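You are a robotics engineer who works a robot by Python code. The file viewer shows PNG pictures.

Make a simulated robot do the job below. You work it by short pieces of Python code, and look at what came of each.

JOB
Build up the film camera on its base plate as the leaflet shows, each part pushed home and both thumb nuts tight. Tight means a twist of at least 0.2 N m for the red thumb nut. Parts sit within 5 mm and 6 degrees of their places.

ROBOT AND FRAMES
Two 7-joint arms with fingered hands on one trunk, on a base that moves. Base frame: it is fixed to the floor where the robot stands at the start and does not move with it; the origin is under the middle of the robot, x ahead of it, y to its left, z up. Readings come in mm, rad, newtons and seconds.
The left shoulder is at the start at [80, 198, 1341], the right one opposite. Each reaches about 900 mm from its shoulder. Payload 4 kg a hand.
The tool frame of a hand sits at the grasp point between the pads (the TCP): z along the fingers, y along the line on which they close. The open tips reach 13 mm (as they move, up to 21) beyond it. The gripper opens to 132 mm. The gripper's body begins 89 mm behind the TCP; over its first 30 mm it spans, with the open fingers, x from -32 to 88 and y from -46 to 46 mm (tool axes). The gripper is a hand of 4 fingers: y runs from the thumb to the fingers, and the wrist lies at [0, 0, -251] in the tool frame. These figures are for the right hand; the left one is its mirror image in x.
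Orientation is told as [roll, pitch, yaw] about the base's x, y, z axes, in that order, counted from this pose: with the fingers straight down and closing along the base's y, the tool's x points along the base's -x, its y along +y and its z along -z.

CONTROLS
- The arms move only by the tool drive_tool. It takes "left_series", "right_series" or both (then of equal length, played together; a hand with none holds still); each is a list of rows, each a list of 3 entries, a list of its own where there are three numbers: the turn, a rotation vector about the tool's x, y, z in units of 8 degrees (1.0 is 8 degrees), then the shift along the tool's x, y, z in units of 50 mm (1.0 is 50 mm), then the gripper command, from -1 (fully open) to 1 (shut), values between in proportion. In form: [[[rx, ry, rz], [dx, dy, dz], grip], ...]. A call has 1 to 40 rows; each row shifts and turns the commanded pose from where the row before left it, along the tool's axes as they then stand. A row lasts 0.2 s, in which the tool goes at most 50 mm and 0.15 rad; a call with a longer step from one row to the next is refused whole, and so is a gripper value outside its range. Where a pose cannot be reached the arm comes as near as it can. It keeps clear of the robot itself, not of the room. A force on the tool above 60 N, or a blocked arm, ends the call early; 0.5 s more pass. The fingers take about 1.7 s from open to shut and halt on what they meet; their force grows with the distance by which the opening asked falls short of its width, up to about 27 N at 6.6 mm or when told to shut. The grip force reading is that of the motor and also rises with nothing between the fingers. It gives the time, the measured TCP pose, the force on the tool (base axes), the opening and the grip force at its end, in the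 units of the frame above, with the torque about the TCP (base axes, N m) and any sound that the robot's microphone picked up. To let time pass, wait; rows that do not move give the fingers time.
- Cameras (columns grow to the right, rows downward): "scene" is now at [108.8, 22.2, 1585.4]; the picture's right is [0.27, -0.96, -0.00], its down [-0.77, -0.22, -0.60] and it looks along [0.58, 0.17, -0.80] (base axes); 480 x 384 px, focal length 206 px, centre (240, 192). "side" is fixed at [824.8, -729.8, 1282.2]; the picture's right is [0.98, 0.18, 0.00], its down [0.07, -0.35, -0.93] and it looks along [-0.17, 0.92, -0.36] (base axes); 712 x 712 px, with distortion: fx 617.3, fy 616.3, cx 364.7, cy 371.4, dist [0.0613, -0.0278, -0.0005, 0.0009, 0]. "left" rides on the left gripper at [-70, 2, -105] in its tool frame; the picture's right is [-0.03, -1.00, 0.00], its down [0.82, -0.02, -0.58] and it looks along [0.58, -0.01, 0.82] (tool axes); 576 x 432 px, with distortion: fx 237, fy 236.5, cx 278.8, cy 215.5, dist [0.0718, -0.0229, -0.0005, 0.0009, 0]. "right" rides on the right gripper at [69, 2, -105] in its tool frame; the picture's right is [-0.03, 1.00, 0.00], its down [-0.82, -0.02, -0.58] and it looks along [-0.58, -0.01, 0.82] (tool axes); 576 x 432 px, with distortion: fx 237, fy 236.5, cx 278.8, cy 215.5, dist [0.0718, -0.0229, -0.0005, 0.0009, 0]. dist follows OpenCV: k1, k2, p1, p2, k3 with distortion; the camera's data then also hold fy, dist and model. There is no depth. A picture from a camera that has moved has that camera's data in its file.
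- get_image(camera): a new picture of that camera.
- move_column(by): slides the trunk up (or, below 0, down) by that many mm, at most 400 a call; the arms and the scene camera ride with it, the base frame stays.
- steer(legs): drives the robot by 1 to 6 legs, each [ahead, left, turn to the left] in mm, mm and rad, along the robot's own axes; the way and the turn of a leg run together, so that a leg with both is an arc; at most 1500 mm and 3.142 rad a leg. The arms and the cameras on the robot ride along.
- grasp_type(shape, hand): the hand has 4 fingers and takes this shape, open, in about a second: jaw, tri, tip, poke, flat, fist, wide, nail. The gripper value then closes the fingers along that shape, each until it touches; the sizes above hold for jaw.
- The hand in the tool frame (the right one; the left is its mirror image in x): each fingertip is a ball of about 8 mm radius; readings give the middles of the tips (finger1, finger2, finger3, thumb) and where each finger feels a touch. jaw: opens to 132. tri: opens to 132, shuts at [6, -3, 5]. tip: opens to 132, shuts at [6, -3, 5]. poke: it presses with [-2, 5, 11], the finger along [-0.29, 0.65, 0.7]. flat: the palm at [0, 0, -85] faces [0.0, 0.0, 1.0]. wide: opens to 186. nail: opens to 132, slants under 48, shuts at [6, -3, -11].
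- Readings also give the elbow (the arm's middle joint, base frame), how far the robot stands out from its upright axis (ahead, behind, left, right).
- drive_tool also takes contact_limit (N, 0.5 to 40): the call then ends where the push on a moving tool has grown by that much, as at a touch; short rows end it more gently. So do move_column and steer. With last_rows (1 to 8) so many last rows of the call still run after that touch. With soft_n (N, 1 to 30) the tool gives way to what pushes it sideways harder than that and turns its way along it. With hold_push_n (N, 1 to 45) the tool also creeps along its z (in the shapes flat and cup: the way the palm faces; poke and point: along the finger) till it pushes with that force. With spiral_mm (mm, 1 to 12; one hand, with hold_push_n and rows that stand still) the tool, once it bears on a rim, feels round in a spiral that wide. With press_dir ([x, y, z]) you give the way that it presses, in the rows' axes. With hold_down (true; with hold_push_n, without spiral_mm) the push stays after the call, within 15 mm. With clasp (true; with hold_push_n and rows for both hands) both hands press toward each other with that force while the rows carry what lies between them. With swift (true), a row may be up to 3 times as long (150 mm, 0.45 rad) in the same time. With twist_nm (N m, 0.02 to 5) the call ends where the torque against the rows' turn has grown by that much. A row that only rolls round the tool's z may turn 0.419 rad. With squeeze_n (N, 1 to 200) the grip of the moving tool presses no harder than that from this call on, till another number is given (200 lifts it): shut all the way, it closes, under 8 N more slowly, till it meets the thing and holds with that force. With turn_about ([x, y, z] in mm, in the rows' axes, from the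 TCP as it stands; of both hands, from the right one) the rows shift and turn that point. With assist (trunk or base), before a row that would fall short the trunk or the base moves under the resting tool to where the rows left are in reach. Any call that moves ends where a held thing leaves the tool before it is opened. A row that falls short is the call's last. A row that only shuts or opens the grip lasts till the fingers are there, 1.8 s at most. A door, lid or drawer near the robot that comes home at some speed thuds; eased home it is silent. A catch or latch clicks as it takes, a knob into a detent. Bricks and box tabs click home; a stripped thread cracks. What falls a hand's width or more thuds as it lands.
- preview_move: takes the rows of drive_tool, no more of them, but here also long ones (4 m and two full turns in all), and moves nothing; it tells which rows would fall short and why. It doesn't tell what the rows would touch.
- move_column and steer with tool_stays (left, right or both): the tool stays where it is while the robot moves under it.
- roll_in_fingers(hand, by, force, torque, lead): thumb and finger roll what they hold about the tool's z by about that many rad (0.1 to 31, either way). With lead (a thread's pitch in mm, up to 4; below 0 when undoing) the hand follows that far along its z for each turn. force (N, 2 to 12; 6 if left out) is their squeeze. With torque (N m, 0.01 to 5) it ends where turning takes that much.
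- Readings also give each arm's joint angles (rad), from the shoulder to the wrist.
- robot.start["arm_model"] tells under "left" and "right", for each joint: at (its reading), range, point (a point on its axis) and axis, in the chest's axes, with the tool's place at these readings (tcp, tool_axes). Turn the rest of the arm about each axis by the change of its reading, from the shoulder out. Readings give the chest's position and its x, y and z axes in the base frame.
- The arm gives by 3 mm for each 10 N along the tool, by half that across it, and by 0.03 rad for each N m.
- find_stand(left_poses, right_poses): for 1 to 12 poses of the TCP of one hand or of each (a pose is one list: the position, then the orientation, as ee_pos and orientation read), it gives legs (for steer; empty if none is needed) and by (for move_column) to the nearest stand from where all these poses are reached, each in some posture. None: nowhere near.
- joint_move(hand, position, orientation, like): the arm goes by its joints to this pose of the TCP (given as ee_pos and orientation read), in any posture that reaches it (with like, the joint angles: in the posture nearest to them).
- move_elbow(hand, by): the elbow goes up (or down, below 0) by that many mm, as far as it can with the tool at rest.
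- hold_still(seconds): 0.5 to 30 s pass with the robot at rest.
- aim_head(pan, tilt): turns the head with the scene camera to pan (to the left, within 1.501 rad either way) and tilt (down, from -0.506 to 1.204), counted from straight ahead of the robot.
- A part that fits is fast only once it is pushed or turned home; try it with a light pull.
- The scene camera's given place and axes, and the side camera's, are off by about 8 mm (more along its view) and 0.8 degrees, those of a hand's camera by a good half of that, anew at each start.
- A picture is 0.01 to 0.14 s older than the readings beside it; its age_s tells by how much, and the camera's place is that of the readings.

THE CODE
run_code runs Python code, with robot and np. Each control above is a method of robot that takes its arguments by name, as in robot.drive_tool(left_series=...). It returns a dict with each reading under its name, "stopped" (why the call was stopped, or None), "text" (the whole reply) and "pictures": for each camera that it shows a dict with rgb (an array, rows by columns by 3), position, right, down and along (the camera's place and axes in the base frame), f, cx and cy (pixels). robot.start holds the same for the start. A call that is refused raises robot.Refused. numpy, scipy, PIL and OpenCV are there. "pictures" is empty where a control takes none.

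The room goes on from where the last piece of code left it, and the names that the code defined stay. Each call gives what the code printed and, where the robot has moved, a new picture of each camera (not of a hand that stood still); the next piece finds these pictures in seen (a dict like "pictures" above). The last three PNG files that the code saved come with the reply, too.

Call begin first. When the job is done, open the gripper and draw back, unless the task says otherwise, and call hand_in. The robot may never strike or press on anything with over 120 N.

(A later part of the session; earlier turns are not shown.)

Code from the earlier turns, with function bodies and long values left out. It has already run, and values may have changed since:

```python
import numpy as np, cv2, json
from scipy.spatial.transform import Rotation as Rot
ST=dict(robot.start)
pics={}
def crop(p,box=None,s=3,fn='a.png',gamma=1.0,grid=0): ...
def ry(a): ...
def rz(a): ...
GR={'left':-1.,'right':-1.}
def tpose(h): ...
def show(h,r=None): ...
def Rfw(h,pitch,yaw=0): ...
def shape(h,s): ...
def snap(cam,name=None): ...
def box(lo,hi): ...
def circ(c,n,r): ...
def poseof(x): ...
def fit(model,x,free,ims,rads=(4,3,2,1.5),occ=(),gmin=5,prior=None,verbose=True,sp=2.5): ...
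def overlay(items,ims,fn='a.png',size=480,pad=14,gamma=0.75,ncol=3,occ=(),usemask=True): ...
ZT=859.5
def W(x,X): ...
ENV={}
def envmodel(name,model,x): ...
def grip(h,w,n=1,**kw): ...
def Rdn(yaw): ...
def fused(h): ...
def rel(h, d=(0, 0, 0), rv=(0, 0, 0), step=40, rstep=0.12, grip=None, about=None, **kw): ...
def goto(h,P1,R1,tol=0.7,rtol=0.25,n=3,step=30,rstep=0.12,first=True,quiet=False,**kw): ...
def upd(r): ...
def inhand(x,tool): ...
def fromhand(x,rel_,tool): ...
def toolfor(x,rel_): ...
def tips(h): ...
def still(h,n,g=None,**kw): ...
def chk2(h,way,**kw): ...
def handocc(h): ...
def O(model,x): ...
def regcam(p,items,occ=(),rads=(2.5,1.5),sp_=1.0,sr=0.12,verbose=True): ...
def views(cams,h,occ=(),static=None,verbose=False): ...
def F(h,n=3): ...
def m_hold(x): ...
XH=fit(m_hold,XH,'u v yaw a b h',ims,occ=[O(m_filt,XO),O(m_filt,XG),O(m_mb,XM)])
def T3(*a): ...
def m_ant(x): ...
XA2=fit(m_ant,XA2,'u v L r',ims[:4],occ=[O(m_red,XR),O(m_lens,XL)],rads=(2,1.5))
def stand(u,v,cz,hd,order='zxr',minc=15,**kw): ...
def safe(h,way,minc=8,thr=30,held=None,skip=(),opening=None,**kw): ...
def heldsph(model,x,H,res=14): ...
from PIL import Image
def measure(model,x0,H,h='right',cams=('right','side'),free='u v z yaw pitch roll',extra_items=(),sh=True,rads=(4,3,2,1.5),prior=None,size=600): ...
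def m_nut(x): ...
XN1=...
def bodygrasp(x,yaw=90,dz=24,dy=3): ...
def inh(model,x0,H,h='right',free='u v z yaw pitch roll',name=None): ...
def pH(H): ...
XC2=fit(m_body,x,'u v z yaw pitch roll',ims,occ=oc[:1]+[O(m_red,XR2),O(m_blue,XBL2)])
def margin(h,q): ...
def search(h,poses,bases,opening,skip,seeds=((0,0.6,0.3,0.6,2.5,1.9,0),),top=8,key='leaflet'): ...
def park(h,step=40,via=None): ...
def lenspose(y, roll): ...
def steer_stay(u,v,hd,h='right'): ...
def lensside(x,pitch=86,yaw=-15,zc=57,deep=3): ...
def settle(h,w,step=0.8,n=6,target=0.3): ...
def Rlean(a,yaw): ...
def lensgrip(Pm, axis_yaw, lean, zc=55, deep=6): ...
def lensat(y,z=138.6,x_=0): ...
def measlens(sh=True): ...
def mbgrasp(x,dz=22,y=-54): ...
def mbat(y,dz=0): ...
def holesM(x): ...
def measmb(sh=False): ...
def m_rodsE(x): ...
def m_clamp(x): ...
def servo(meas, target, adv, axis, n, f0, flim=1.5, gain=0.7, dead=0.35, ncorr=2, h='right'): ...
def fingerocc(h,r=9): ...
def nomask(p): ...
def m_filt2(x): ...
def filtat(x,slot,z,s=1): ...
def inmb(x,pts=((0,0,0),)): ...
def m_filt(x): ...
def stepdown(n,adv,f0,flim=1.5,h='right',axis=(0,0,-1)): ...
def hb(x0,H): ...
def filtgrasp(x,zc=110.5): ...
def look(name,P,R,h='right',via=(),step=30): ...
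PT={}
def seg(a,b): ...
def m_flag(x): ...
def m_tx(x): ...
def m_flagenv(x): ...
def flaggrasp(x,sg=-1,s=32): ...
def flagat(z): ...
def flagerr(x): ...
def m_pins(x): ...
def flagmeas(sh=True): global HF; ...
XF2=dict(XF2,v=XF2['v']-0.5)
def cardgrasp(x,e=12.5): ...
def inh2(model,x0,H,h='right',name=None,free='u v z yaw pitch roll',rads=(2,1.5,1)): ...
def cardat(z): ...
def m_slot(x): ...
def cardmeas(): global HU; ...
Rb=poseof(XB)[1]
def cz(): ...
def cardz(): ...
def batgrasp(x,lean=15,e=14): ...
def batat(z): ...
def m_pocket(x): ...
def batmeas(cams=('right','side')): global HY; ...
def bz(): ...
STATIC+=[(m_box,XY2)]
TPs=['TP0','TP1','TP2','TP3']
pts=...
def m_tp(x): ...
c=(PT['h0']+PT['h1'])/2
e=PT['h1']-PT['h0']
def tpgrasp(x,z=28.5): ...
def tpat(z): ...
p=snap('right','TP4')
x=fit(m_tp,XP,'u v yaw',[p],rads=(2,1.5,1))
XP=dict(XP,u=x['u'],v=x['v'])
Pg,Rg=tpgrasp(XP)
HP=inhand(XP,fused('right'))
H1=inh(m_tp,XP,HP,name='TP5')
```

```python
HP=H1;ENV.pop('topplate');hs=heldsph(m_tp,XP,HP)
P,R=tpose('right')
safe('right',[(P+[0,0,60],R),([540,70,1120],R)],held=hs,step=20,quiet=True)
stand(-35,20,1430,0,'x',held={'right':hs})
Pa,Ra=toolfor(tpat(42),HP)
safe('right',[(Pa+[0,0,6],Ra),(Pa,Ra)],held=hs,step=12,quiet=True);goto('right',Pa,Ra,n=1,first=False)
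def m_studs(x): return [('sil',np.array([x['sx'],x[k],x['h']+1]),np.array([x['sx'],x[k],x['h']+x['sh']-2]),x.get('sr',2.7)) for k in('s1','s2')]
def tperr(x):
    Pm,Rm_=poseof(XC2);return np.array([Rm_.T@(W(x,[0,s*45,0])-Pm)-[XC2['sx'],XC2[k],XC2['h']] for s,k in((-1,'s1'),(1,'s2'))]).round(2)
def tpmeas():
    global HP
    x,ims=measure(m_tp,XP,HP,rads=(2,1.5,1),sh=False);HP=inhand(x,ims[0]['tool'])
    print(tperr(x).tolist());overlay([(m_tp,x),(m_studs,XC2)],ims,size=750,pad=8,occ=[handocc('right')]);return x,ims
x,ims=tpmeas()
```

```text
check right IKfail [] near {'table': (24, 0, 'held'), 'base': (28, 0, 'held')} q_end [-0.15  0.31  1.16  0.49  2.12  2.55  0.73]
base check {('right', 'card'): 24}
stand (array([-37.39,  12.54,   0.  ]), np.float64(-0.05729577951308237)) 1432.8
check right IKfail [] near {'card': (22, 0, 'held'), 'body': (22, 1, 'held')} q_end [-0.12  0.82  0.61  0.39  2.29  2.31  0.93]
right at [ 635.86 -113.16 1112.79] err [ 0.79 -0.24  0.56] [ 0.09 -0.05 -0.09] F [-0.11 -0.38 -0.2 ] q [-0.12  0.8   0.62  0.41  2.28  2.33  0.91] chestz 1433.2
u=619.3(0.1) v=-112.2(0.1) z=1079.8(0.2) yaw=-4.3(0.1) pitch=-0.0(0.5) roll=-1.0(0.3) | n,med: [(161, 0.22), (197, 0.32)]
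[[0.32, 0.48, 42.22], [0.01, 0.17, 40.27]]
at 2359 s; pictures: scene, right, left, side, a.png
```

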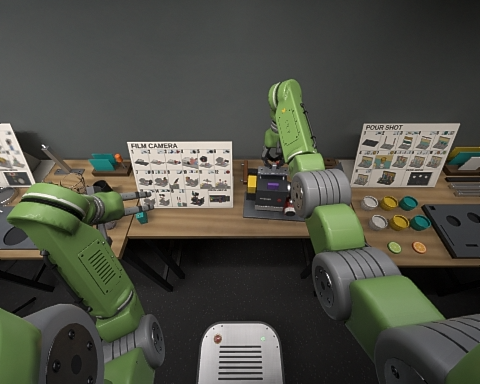

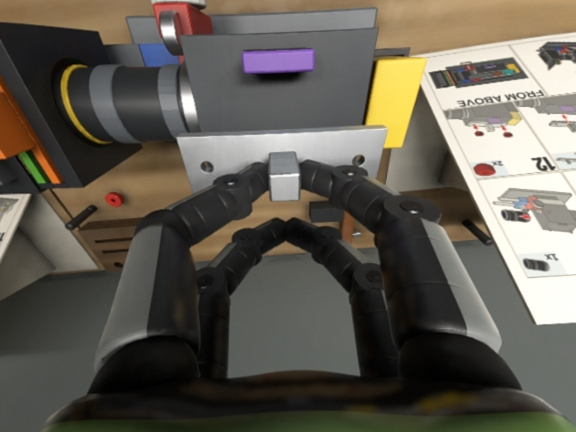

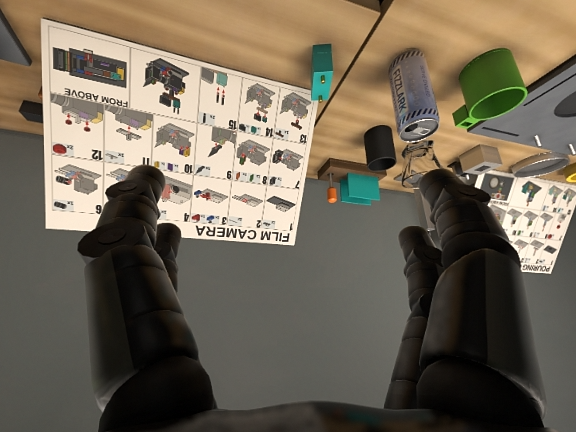

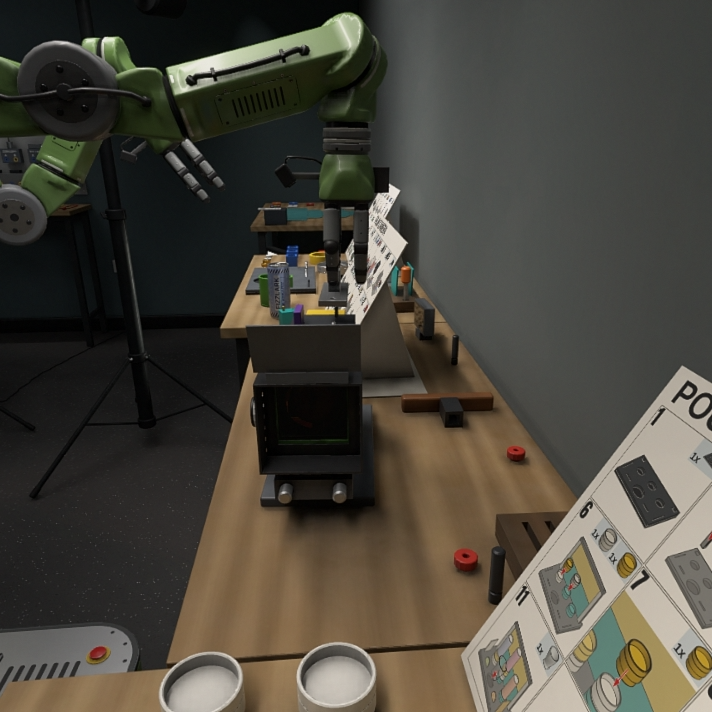

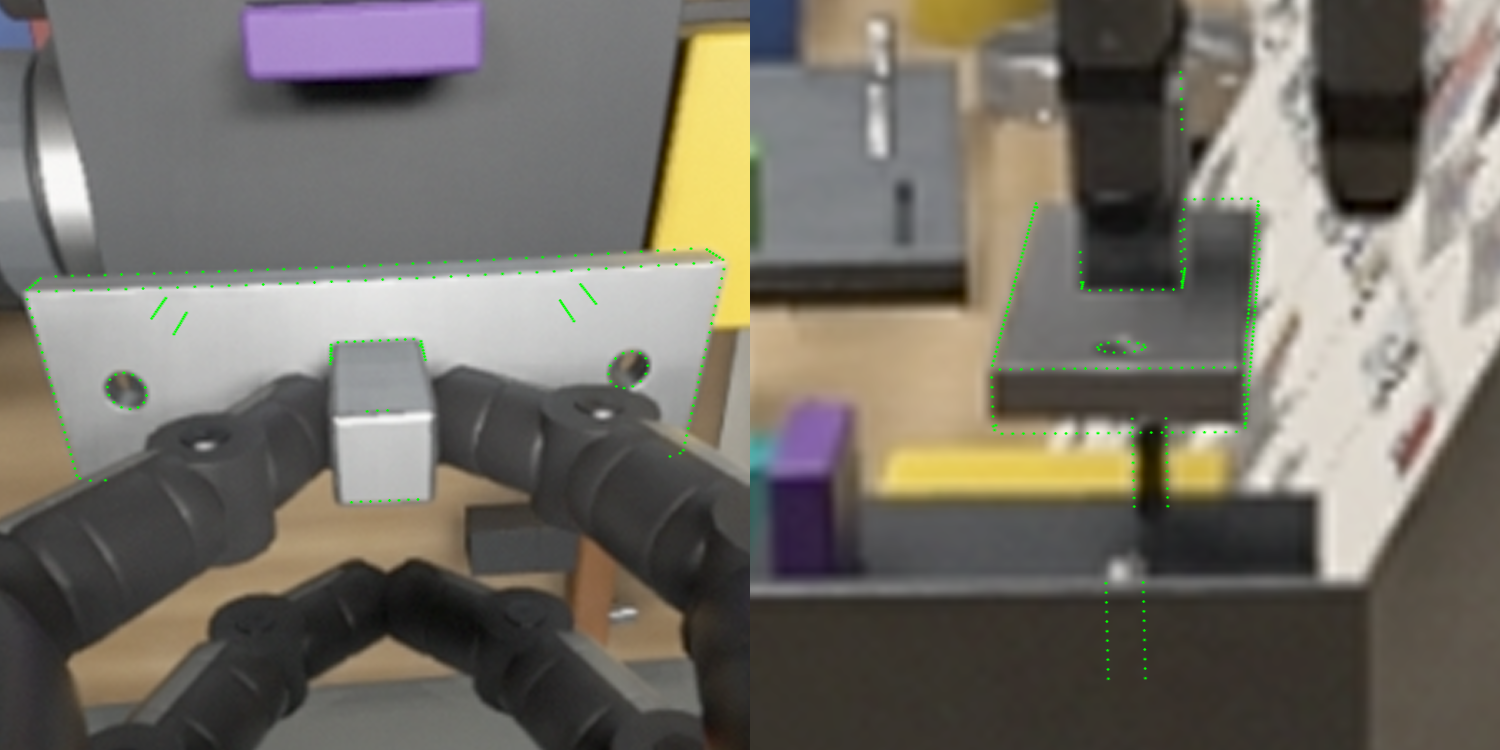

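```python
XP=dict(XP,h=8.0,H=37.8);HP=(HP[0]+HP[1]@[0,0,1.3],HP[1])
rel('right',Rb@[-0.15,-0.3,-19],rv=Rb@[1.0,0,-0.2],about=W(x,[0,0,0]),step=4,quiet=True,contact_limit=2);still('right',2,quiet=True)
x,ims=tpmeas()
```

```text
u=618.8(0.1) v=-112.2(0.1) z=1062.0(0.2) yaw=-4.8(0.1) pitch=0.9(0.5) roll=-0.0(0.3) | n,med: [(161, 0.2), (178, 0.41)]
[[-0.49, 0.34, 23.58], [-0.08, 0.05, 23.25]]
at 2361 s; pictures: scene, right, side, a.png
```

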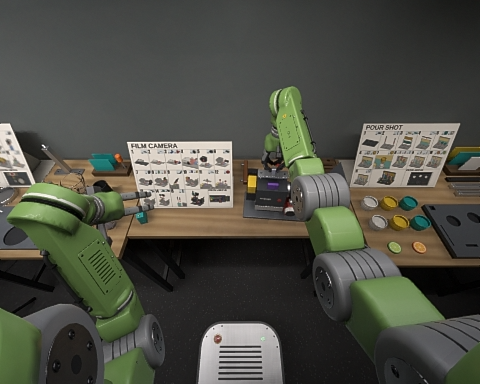

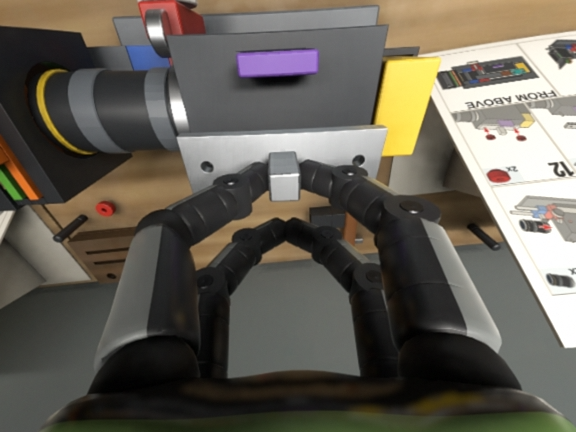

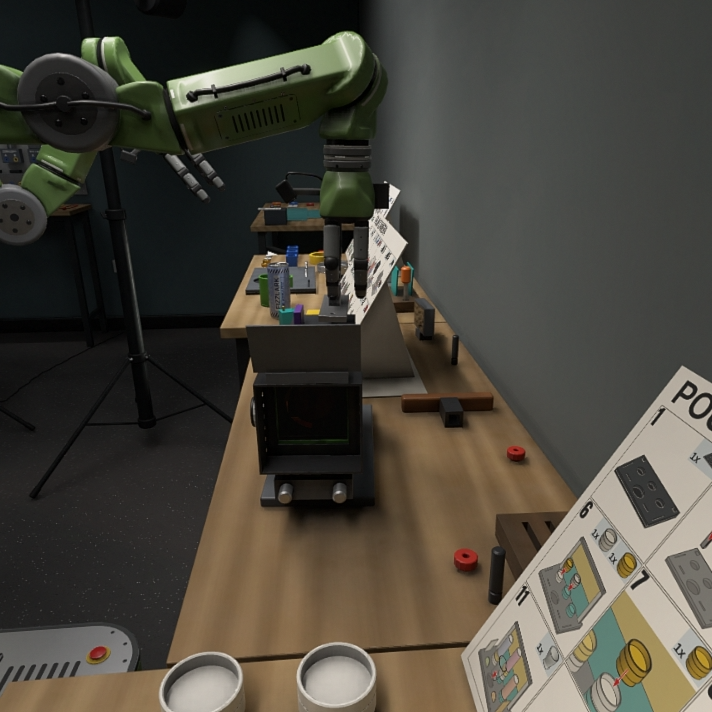

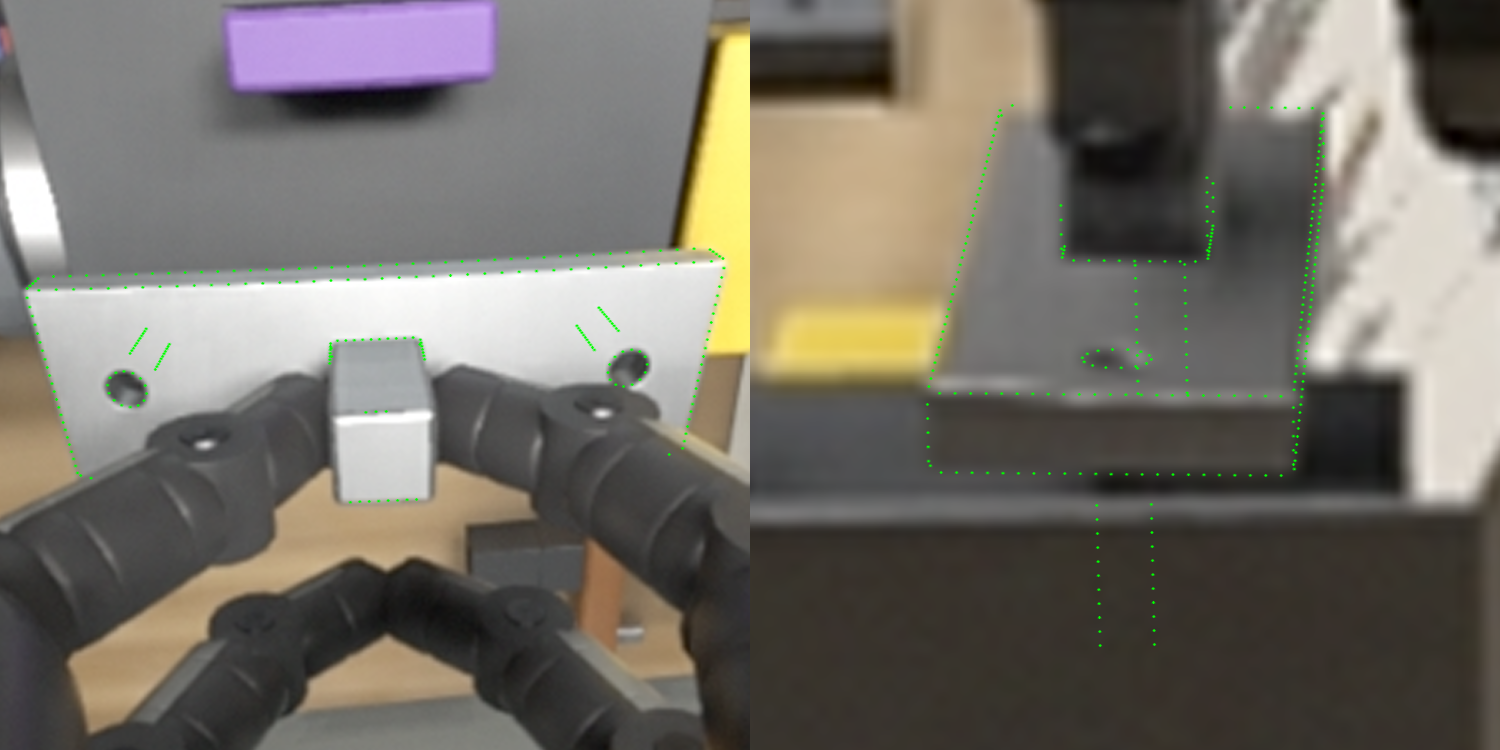

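```python
ST.pop('heard',None)
rel('right',Rb@[0.4,-0.1,-1.3],quiet=True);f0=F('right');print(f0,tperr(hb(XP,HP)).mean(0))
ok=stepdown(16,1.5,f0,1.5);print(tperr(hb(XP,HP)).tolist(),ST.get('heard'))
p=snap('right');crop(p,(160,100,410,220),5,'a.png',gamma=1.0)
```

```text
[-0.03 -0.06 -1.25] [ 0.7   0.12 21.9 ]
  adv 1.7 F [0.14 0.06 0.22] 
  adv 2.4 F [0.52 0.33 0.26] 
  adv 5.0 F [0.71 0.34 0.2 ] 
  adv 5.5 F [-0.05 -0.31  0.11] 
  adv 4.7 F [0.21 0.29 0.15] 
  adv 8.6 F [ 0.38 -0.45 -0.11] 
  adv 9.7 F [ 0.06 -0.18  0.11] 
  adv 11.4 F [0.33 0.44 0.32] 
  adv 11.9 F [0.19 0.39 0.26] 
  adv 14.6 F [ 0.12 -0.18  0.23] 
  adv 16.1 F [ 0.11 -0.23  0.07] 
  adv 18.0 F [0.77 1.15 0.28] 
  adv 18.2 F [0.62 0.08 0.21] 
  adv 20.3 F [0.26 0.03 0.3 ] 
  adv 20.4 F [0.77 0.27 1.47] 
  adv 20.8 F [ 0.87 -0.7   4.38] 
[[-0.19, -0.04, 1.17], [0.13, -0.33, 0.9]] None
at 2385 s; pictures: scene, right, side, a.png
```

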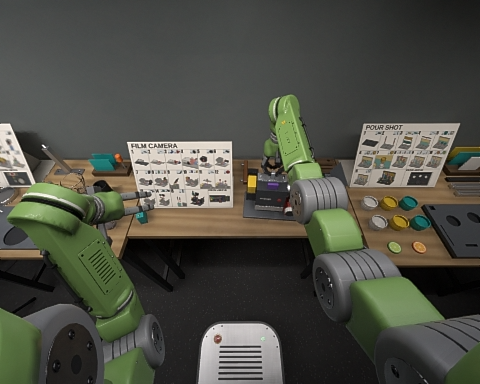

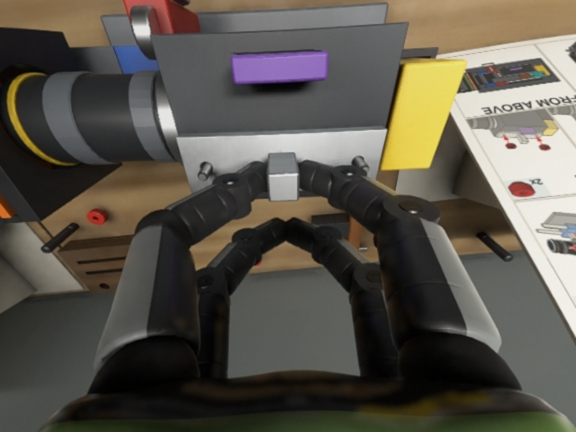

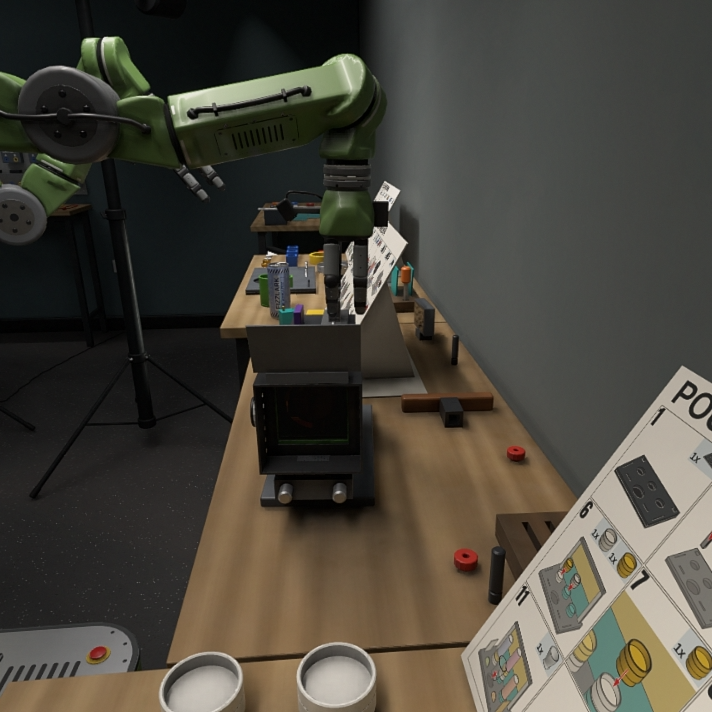

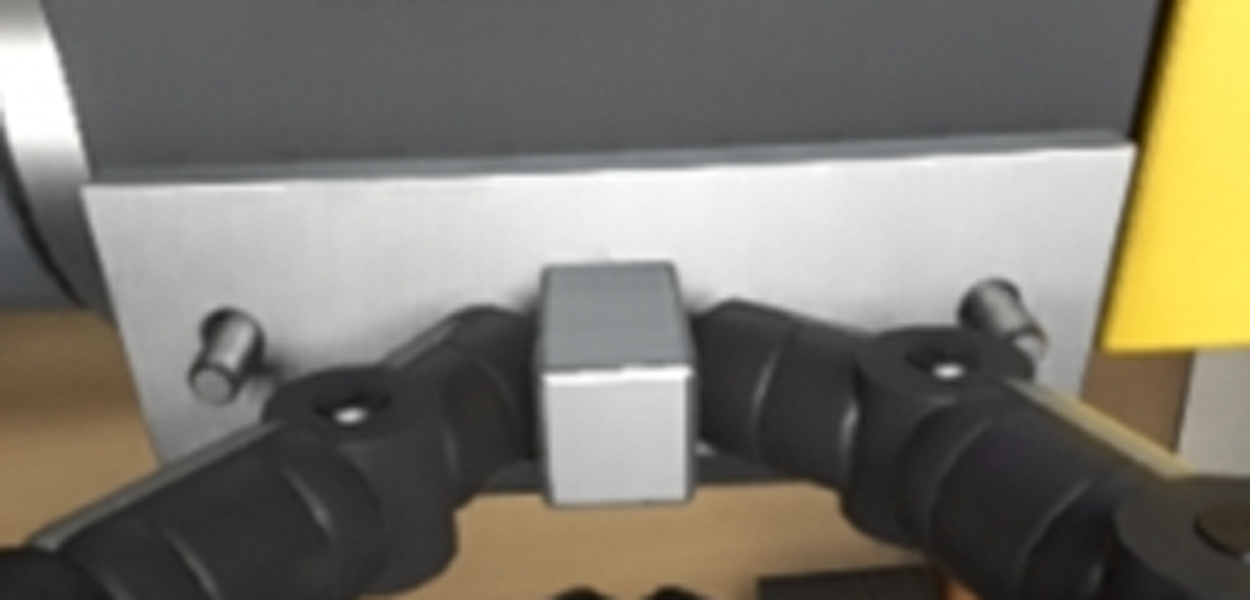

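```python
for i in range(8):
    r=rel('right',[0,0,-1.0],quiet=True);f=F('right');print(tperr(hb(XP,HP)).mean(0).round(1),f,ST.get('heard'))
    if f[2]>10 or ST.get('heard'): break
for i in range(6):
    rel('right',[0,0,1.8],quiet=True);f=F('right')
    if f[2]<2: break
grip('right',30,n=2,squeeze_n=200,quiet=True)
rel('right',[0,0,35],step=6,quiet=True);grip('right',100,n=2,quiet=True)
XP2=tpat(0);envmodel('topplate',m_tp,XP2)
ims,oc=views(['right','side'],'right',occ=[O(m_tp,XP2)])
x=fit(m_tp,XP2,'u v z yaw',ims,occ=oc[:1]+[O(m_flagenv,XF2)],rads=(2,1.5,1),prior=dict(u=1,v=1,z=1,yaw=1));print(tperr(x))
xs=fit(m_studs,dict(XC2,h=XC2['h']+8,sh=12,sr=2.7),'sx s1 s2 sr',ims[:1],rads=(1.5,1),prior=dict(sx=1,s1=1,s2=1,sr=1))
STATIC+=[(m_tp,XP2)];crop(ims[0],(160,80,410,200),5,'a.png',gamma=1.0)
```

```text
[-0.  -0.3  1. ] [0.8  0.05 3.47] None
[-0.6 -0.2  0.2] [-0.02  0.03  6.17] None
[-1.   0.4  0.3] [ 0.26 -0.21  8.26] None
[-1.   0.4  0.3] [0.27 0.02 8.17] None
[-0.9  0.7  0.1] [-1.15 -0.97  8.89] None
[-1.3  0.8  0.6] [-0.29 -0.97  9.12] None
[-1.3  0.8  0.4] [-0.42 -0.91 11.12] None
u=618.1(0.1) v=-112.7(0.1) z=1039.7(0.3) yaw=-4.7(0.1) | n,med: [(205, 0.23), (133, 0.3)]
[[-1.03 -0.26  1.27]
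 [-0.74 -0.55  0.95]]
sx=17.9(1.3) s1=-45.1(1.1) s2=45.3(1.2) sr=3.2(0.3) | n,med: [(12, 0.15)]
at 2405 s; pictures: scene, right, side, a.png
```

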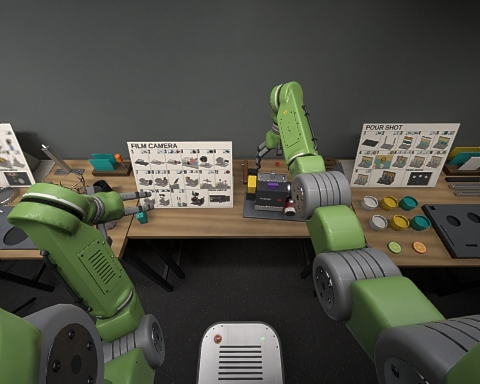

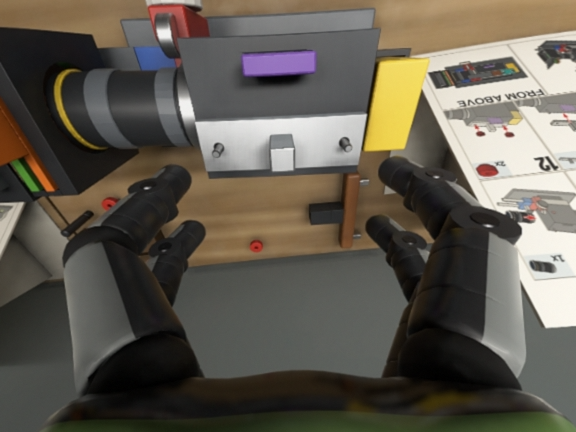

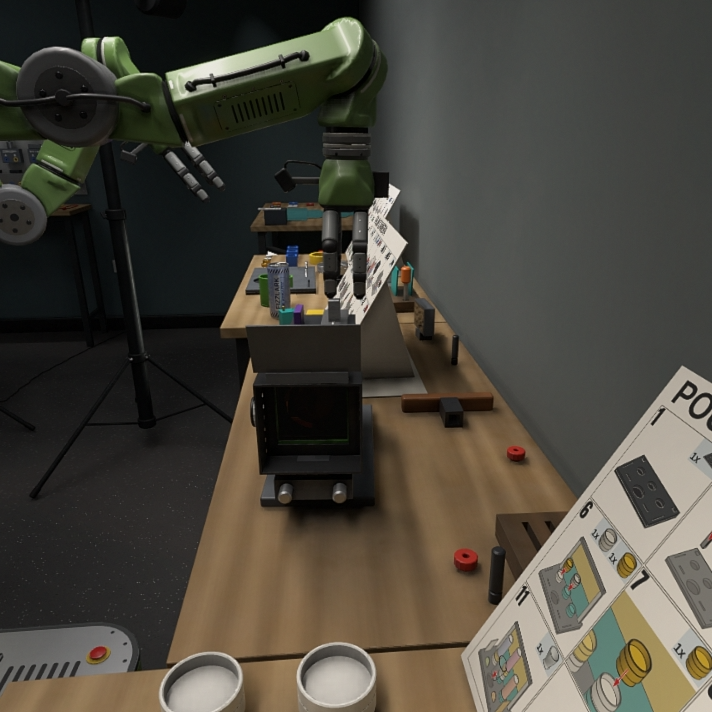

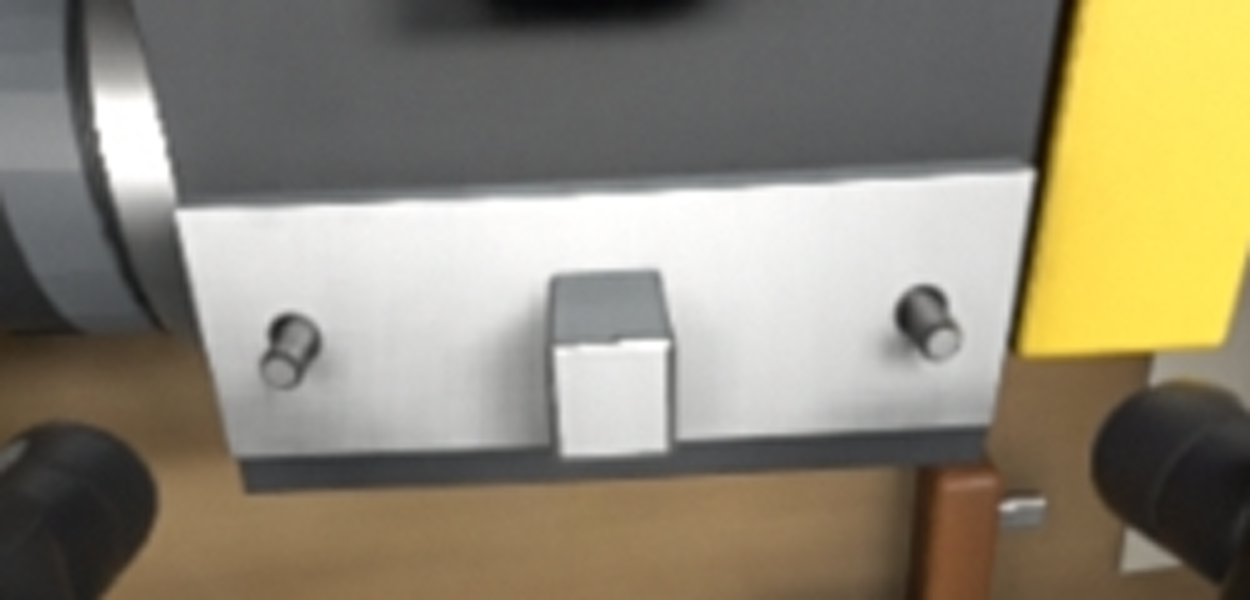

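```python
rel('right',[0,0,30],step=10,quiet=True)
shape('right','tip');tips('right');ims=[]
for w in (40,24):
    grip('right',w,n=2,quiet=True);print(w,ST['right_opening']);tips('right');ims.append(np.vstack([crop(snap('right'),(130,120,430,330),2,None,gamma=0.7),cv2.resize(crop(snap('side'),(290,160,400,290),4,None,gamma=0.6),(600,700))]))
P0=tpose('right')
try:
    r=upd(robot.roll_in_fingers(hand='right',by=1.0,force=4));print(r['text'])
except Exception as e: print('ERR',e)
ims.append(np.vstack([crop(snap('right'),(130,120,430,330),2,None,gamma=0.7),cv2.resize(crop(snap('side'),(290,160,400,290),4,None,gamma=0.6),(600,700))]))
Image.fromarray(np.hstack(ims)).save('a.png');tips('right');show('right')
```

```text
tips [[18.1, 73.8, 5.6], [-18.1, 73.6, 4.5], [-18.0, -73.5, 5.1], [19.4, -74.4, 4.8]] touch None
40 40.6
tips [[18.3, 27.2, 4.7], [-18.7, 27.5, 5.2], [-17.7, -28.3, 5.5], [19.2, -28.3, 4.2]] touch None
24 24.8
tips [[17.7, 18.8, 4.9], [-18.8, 19.5, 5.0], [-17.7, -18.4, 5.3], [19.5, -20.0, 4.9]] touch None
t: 2413.4
left_ee_pos: [280.0, 437.4, 1190.3]
left_orientation: [0.003, 0.61, -2.596]
left_force: [-0.9, 0.6, -0.7]
left_mean force: [0.0, -0.15, 0.14]
left_wrist_torque: [-0.01, -0.02, 0.01]
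left_opening: 131.7
left_grasp_force: 0.1
left_shape: jaw
left_fingertips: [[-17.7, 74.2, 5.7], [18.3, 74.3, 4.4], [17.5, -74.2, 5.1], [-18.8, -73.8, 4.8]]
left_joint angles: [0.433, -0.489, 0.991, 2.091, 2.162, 2.627, 0.391]
left_elbow: [8.9, 235.9, 1153.8]
right_ee_pos: [641.5, 64.1, 1137.3]
right_orientation: [0.004, 0.022, 0.187]
right_force: [-0.3, 0.1, 1.0]
right_mean force: [0.12, -0.07, 0.06]
right_wrist_torque: [0.0, -0.01, 0.03]
right_opening: 0.0
right_grasp_force: 3.9
right_shape: tip
right_fingertips: [[18.0, 6.4, 5.8], [-17.3, 5.8, 6.8], [-18.8, -4.5, 6.0], [18.4, -5.5, 5.5]]
right_joint angles: [-0.11, 0.808, 0.661, 0.394, 2.239, 2.405, 0.862]
right_elbow: [366.0, -54.5, 1337.1]
trunk travel left (down, up): [-842.0, -2.0]
robot x, y, heading: [-39.5, 1.9, 0.277]
stands out: [736.0, 275.0, 417.0, 275.0]
chest position: [-34.9, 6.3, 1433.2]
chest axes: [[0.9614, 0.2753, -0.0025], [-0.2753, 0.9614, -0.0004], [0.0023, 0.0011, 1.0]]
head pan, tilt: [0.0, 0.949]
stops so far: 2
fingers rolled: 0.0
strokes: 0
stopped: the jaws are shut, and hold nothing
tips [[18.0, 6.4, 5.8], [-17.3, 5.8, 6.8], [-18.8, -4.5, 6.0], [18.4, -5.5, 5.5]] touch None
right T-pos [ 634.46 -114.41 1137.3 ] ori [ 0.23  1.26 -5.21] F [-0.26  0.18  1.  ] M [-0.   -0.01  0.03] open 0.0 gf 3.9 q [-0.11  0.81  0.66  0.39  2.24  2.4   0.86]
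at 2415 s; pictures: scene, right, side, a.png
```

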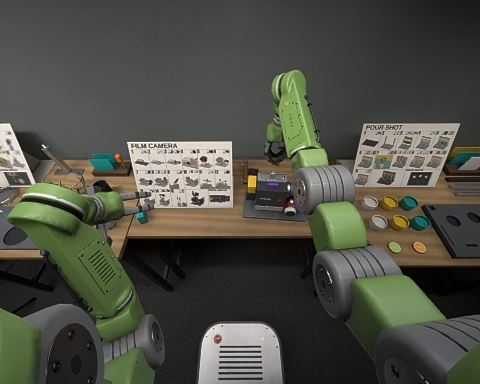

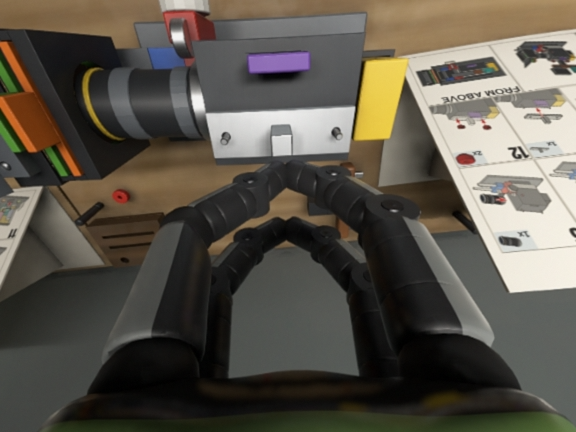

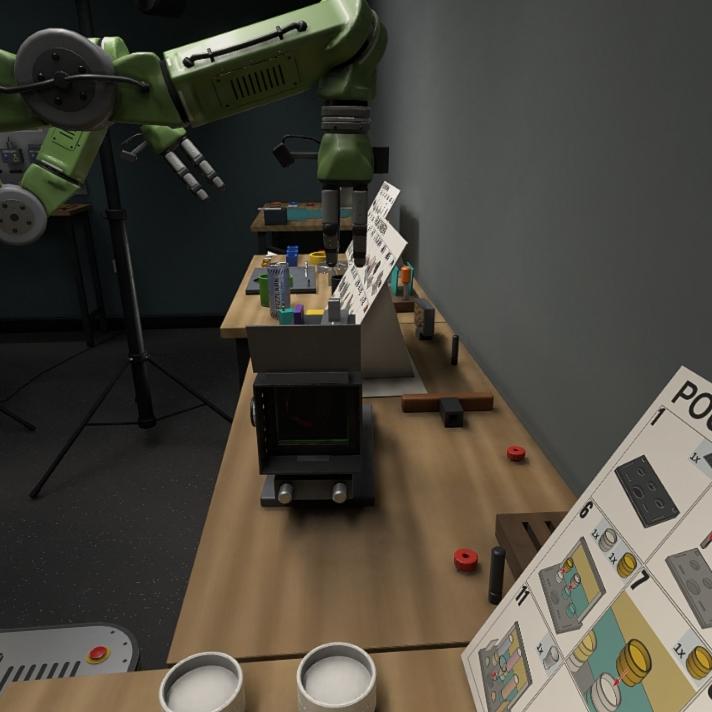

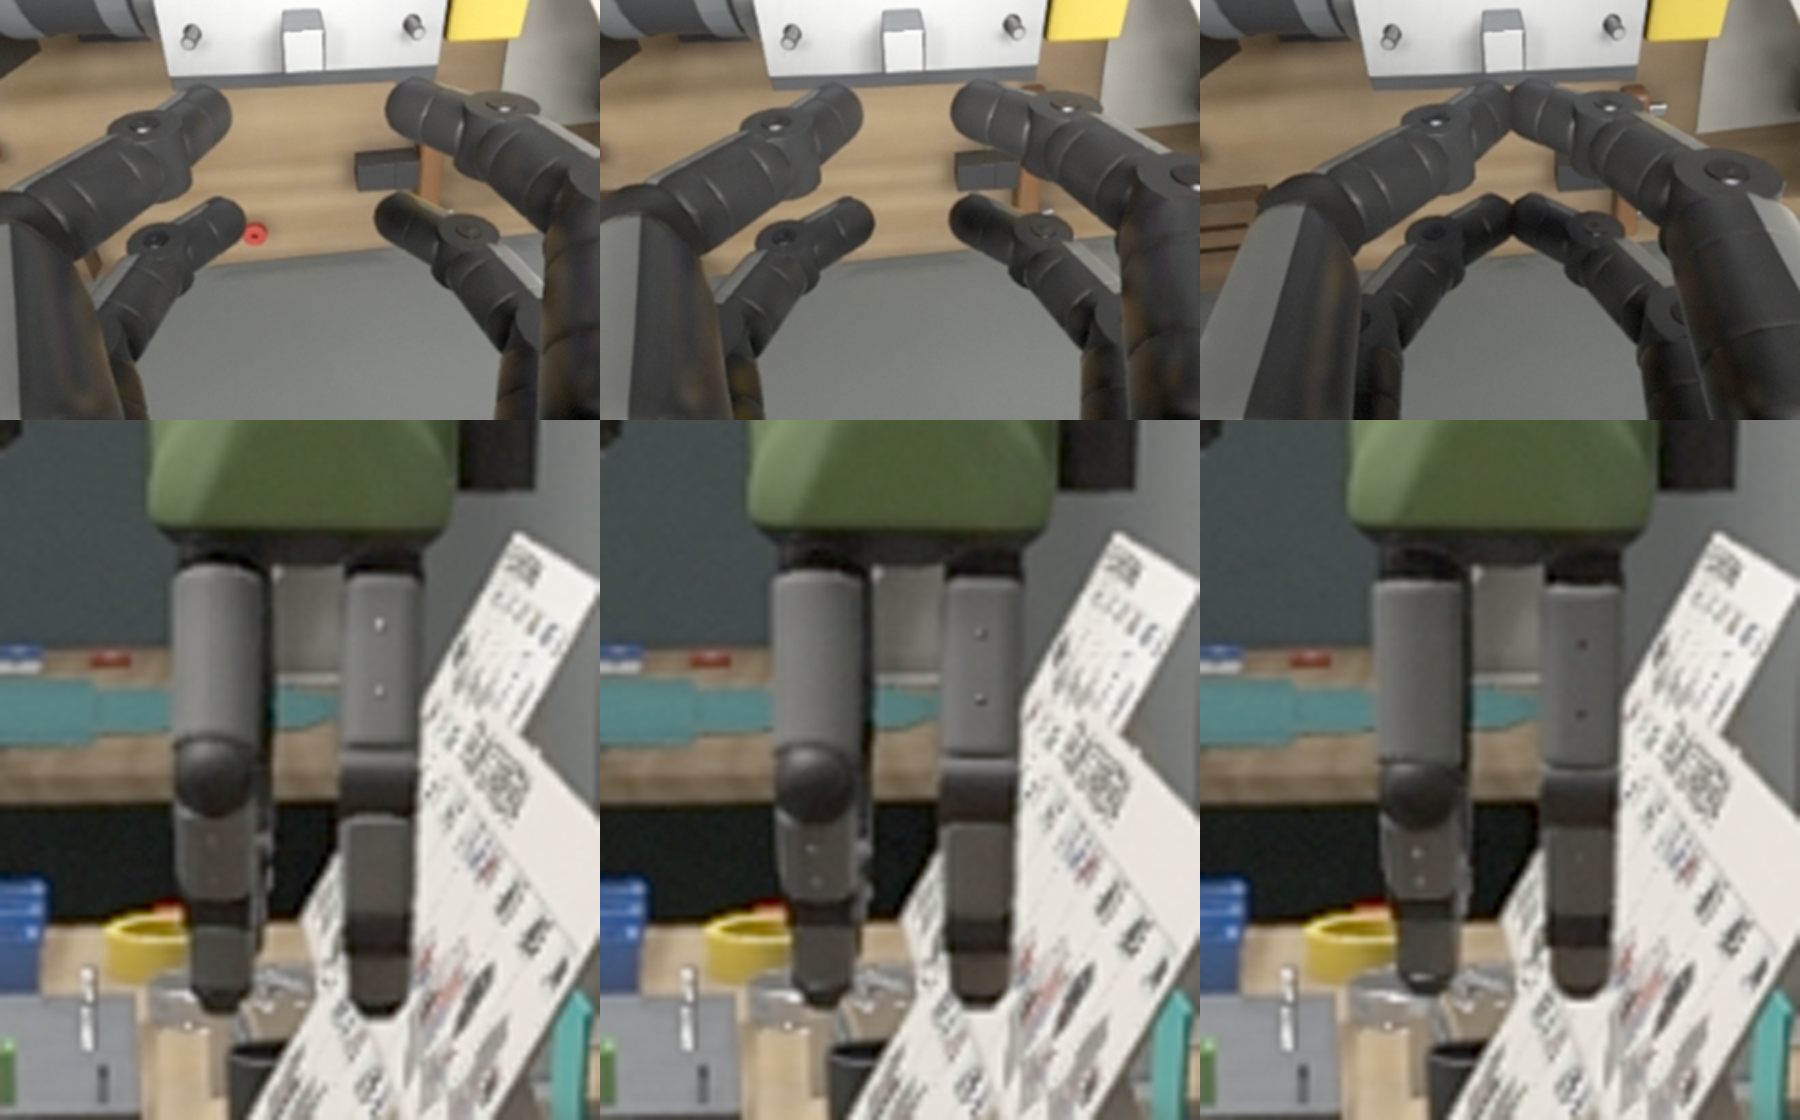

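```python
GR['right']=1.;grip('right',60,n=1,quiet=True)
safe('right',[([600,-150,1185],Rfw('right',20,0))],step=20,quiet=True)
stand(-37,-320,1430,0,'x');stand(110,-320,1430,0,'x')
XN1=dict(XN1,h=14.5);envmodel('nut1',m_nut,XN1)
def nutgrasp(x,yaw,z=10.5,lean=0):
    R=rz(yaw)@ry(-lean)@Rdn(0);return W(x,[0,0,z])-R@[18,0,5],R
for yaw in (-90,-45,0,45,90,135,180):
    Pg,Rg=nutgrasp(XN1,yaw,11.5);print(yaw,Pg);chk2('right',[(Pg+[0,0,150],Rg),(Pg,Rg)],opening=36,skip=('table','nut1'),thr=40)
```

```text
check right IKfail [] near {} q_end [-0.07  0.18  1.18  0.85  2.23  2.37  0.74]
base check {}
stand (array([ -31.98, -320.11,    0.  ]), np.float64(-0.17188733853924712)) 1432.9
base check {}
stand (array([ 104.97, -315.42,    0.  ]), np.float64(-0.11459155902616475)) 1433.4
-90 [ 740.23 -424.36  876.  ]
check right IKfail [] near {'ant1': (2, 1, 'finger'), 'holder': (-4, 1, 'finger'), 'apron': (32, 1, 'finger'), 'legR': (32, 1, 'finger')} q_end [-0.16  0.79  0.01  0.59  2.65  1.65  2.81]
-45 [ 752.95 -419.08  876.  ]
check right IKfail [] near {'ant1': (-5, 1, 'finger'), 'holder': (-13, 1, 'finger'), 'apron': (32, 1, 'finger'), 'legR': (32, 1, 'finger')} q_end [-0.17  0.99 -0.11  0.36  2.72  1.47  2.1 ]
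0 [ 758.23 -406.36  876.  ]
check right IKfail [1] near {'ant1': (-1, 1, 'finger'), 'holder': (-2, 1, 'finger'), 'apron': (32, 1, 'finger'), 'legR': (32, 1, 'finger')} q_end [-0.19  1.16 -0.26  0.24  2.77  1.34  1.38]
45 [ 752.95 -393.63  876.  ]
check right IKfail [1] near {'ant1': (7, 1, 'finger'), 'holder': (-13, 1, 'finger'), 'flag': (34, 1, 'arm'), 'apron': (32, 1, 'finger'), 'legR': (33, 1, 'finger')} q_end [-0.21  1.11 -0.23  0.29  2.75  1.38  0.6 ]
90 [ 740.23 -388.36  876.  ]
check right IKfail [] near {'ant1': (37, 1, 'finger'), 'holder': (-4, 1, 'finger'), 'flag': (23, 1, 'arm'), 'apron': (32, 1, 'finger'), 'legR': (39, 1, 'finger')} q_end [-0.23  0.83  0.14  0.3   2.7   1.5  -0.21]
135 [ 727.5  -393.63  876.  ]
check right IKfail [] near {'ant1': (31, 1, 'finger'), 'holder': (6, 1, 'finger'), 'flag': (18, 1, 'arm'), 'apron': (32, 1, 'finger'), 'legR': (33, 1, 'finger')} q_end [-0.22  0.66  0.36  0.29  2.68  1.55 -1.02]
180 [ 722.23 -406.36  876.  ]
check right IKfail [] near {'ant1': (-1, 1, 'finger'), 'holder': (34, 1, 'finger'), 'flag': (25, 1, 'arm'), 'apron': (32, 1, 'finger'), 'legR': (32, 1, 'finger')} q_end [-0.2   0.58  0.48  0.24  2.68  1.55 -1.83]
at 2424 s; pictures: scene, right, left, side
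```

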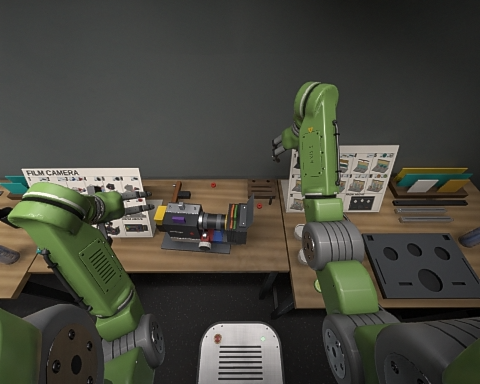

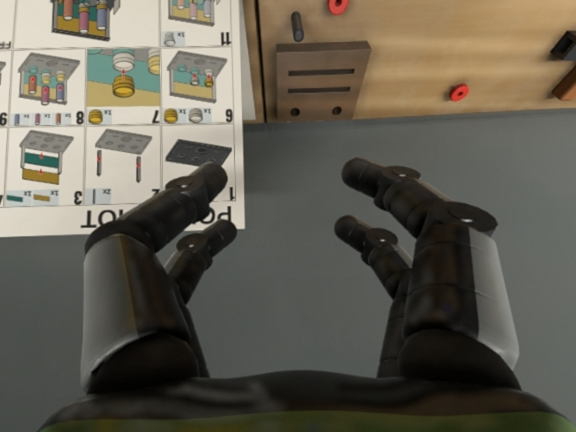

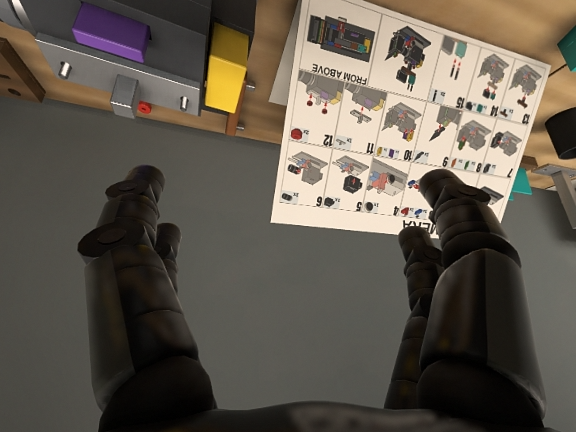

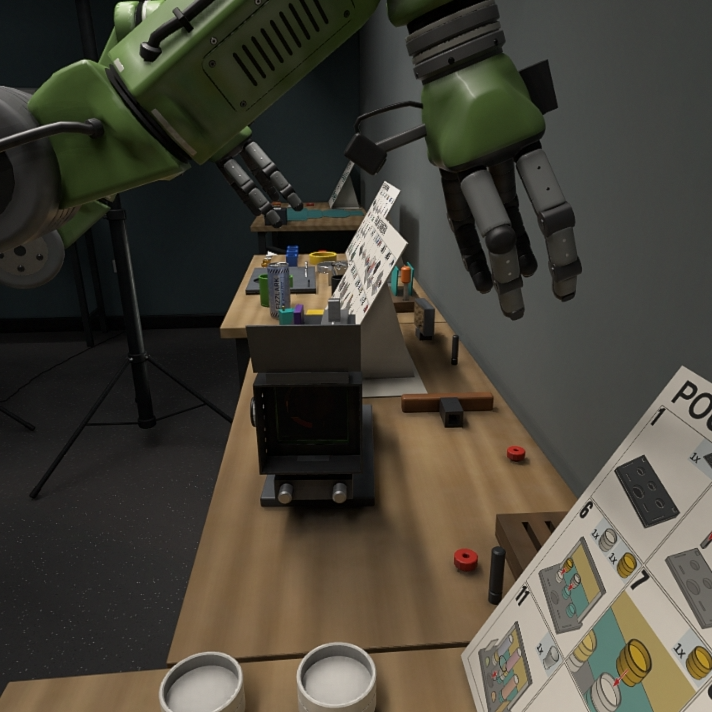

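```python
stand(130,-335,1430,0,'x')
look('N0',[735,-400,965],Rdn(90),via=[([720,-420,1100],Rdn(45))])
look('N1',[725,-400,950],Rdn(150))
look('N2',[700,-410,945],Rfw('right',25,10),via=[([715,-400,975],Rdn(80))])
pics['Ns']=regcam(snap('side'),STATIC,[handocc('right')])
Ns=['N0','N1','N2','Ns']
XN1=fit(m_nut,XN1,'u v r h ri',Ns,rads=(2,1.5,1),prior=dict(r=1,h=1,ri=1))
XA1=fit(m_ant,dict(XA2,u=756,v=-458),'u v r L',Ns,rads=(3,2,1.5,1),prior=dict(r=1,L=2))
XH=fit(m_hold,dict(XH,u=XH['u']+2.8),'u v yaw a b h',Ns[:3],rads=(2,1.5,1),prior=dict(a=2,b=2,h=2,yaw=1))
overlay([(m_nut,XN1)],Ns,'a.png',size=400,ncol=4,pad=8);overlay([(m_ant,XA1),(m_hold,XH)],Ns,'b.png',size=400,ncol=4,pad=8)
```

```text
base check {}
stand (array([ 136.14, -334.09,    0.  ]), np.float64(-0.05729577951308237)) 1434.1
check right IKfail [] near {} q_end [-0.26  0.36  0.81  0.43  2.5   1.95 -0.38]
check right IKfail [] near {} q_end [-0.26  0.33  0.87  0.34  2.55  1.87 -1.39]
check right IKfail [] near {'mb': (10, 1, 'finger'), 'flag': (19, 1, 'palm')} q_end [-0.27 -0.22  0.83  1.15  2.64  1.58  1.2 ]
reg side [ 0.61  0.13  1.    0.03  0.12 -0.09] 602
u=740.0(0.1) v=-405.9(0.1) r=11.8(0.1) h=14.9(0.3) ri=3.5(0.2) | n,med: [(66, 0.59), (65, 0.47), (63, 0.59), (64, 0.54)]
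u=756.5(0.1) v=-457.3(0.2) r=6.2(0.1) L=59.8(0.5) | n,med: [(69, 0.31), (34, 1.31), (4, 1.11), (63, 0.17)]
u=837.9(0.2) v=-419.5(0.1) yaw=-0.7(0.1) a=52.2(0.2) b=64.8(0.1) h=26.9(0.2) | n,med: [(121, 0.22), (69, 0.13), (115, 0.19)]
at 2438 s; pictures: scene, right, left, side, a.png, b.png
```

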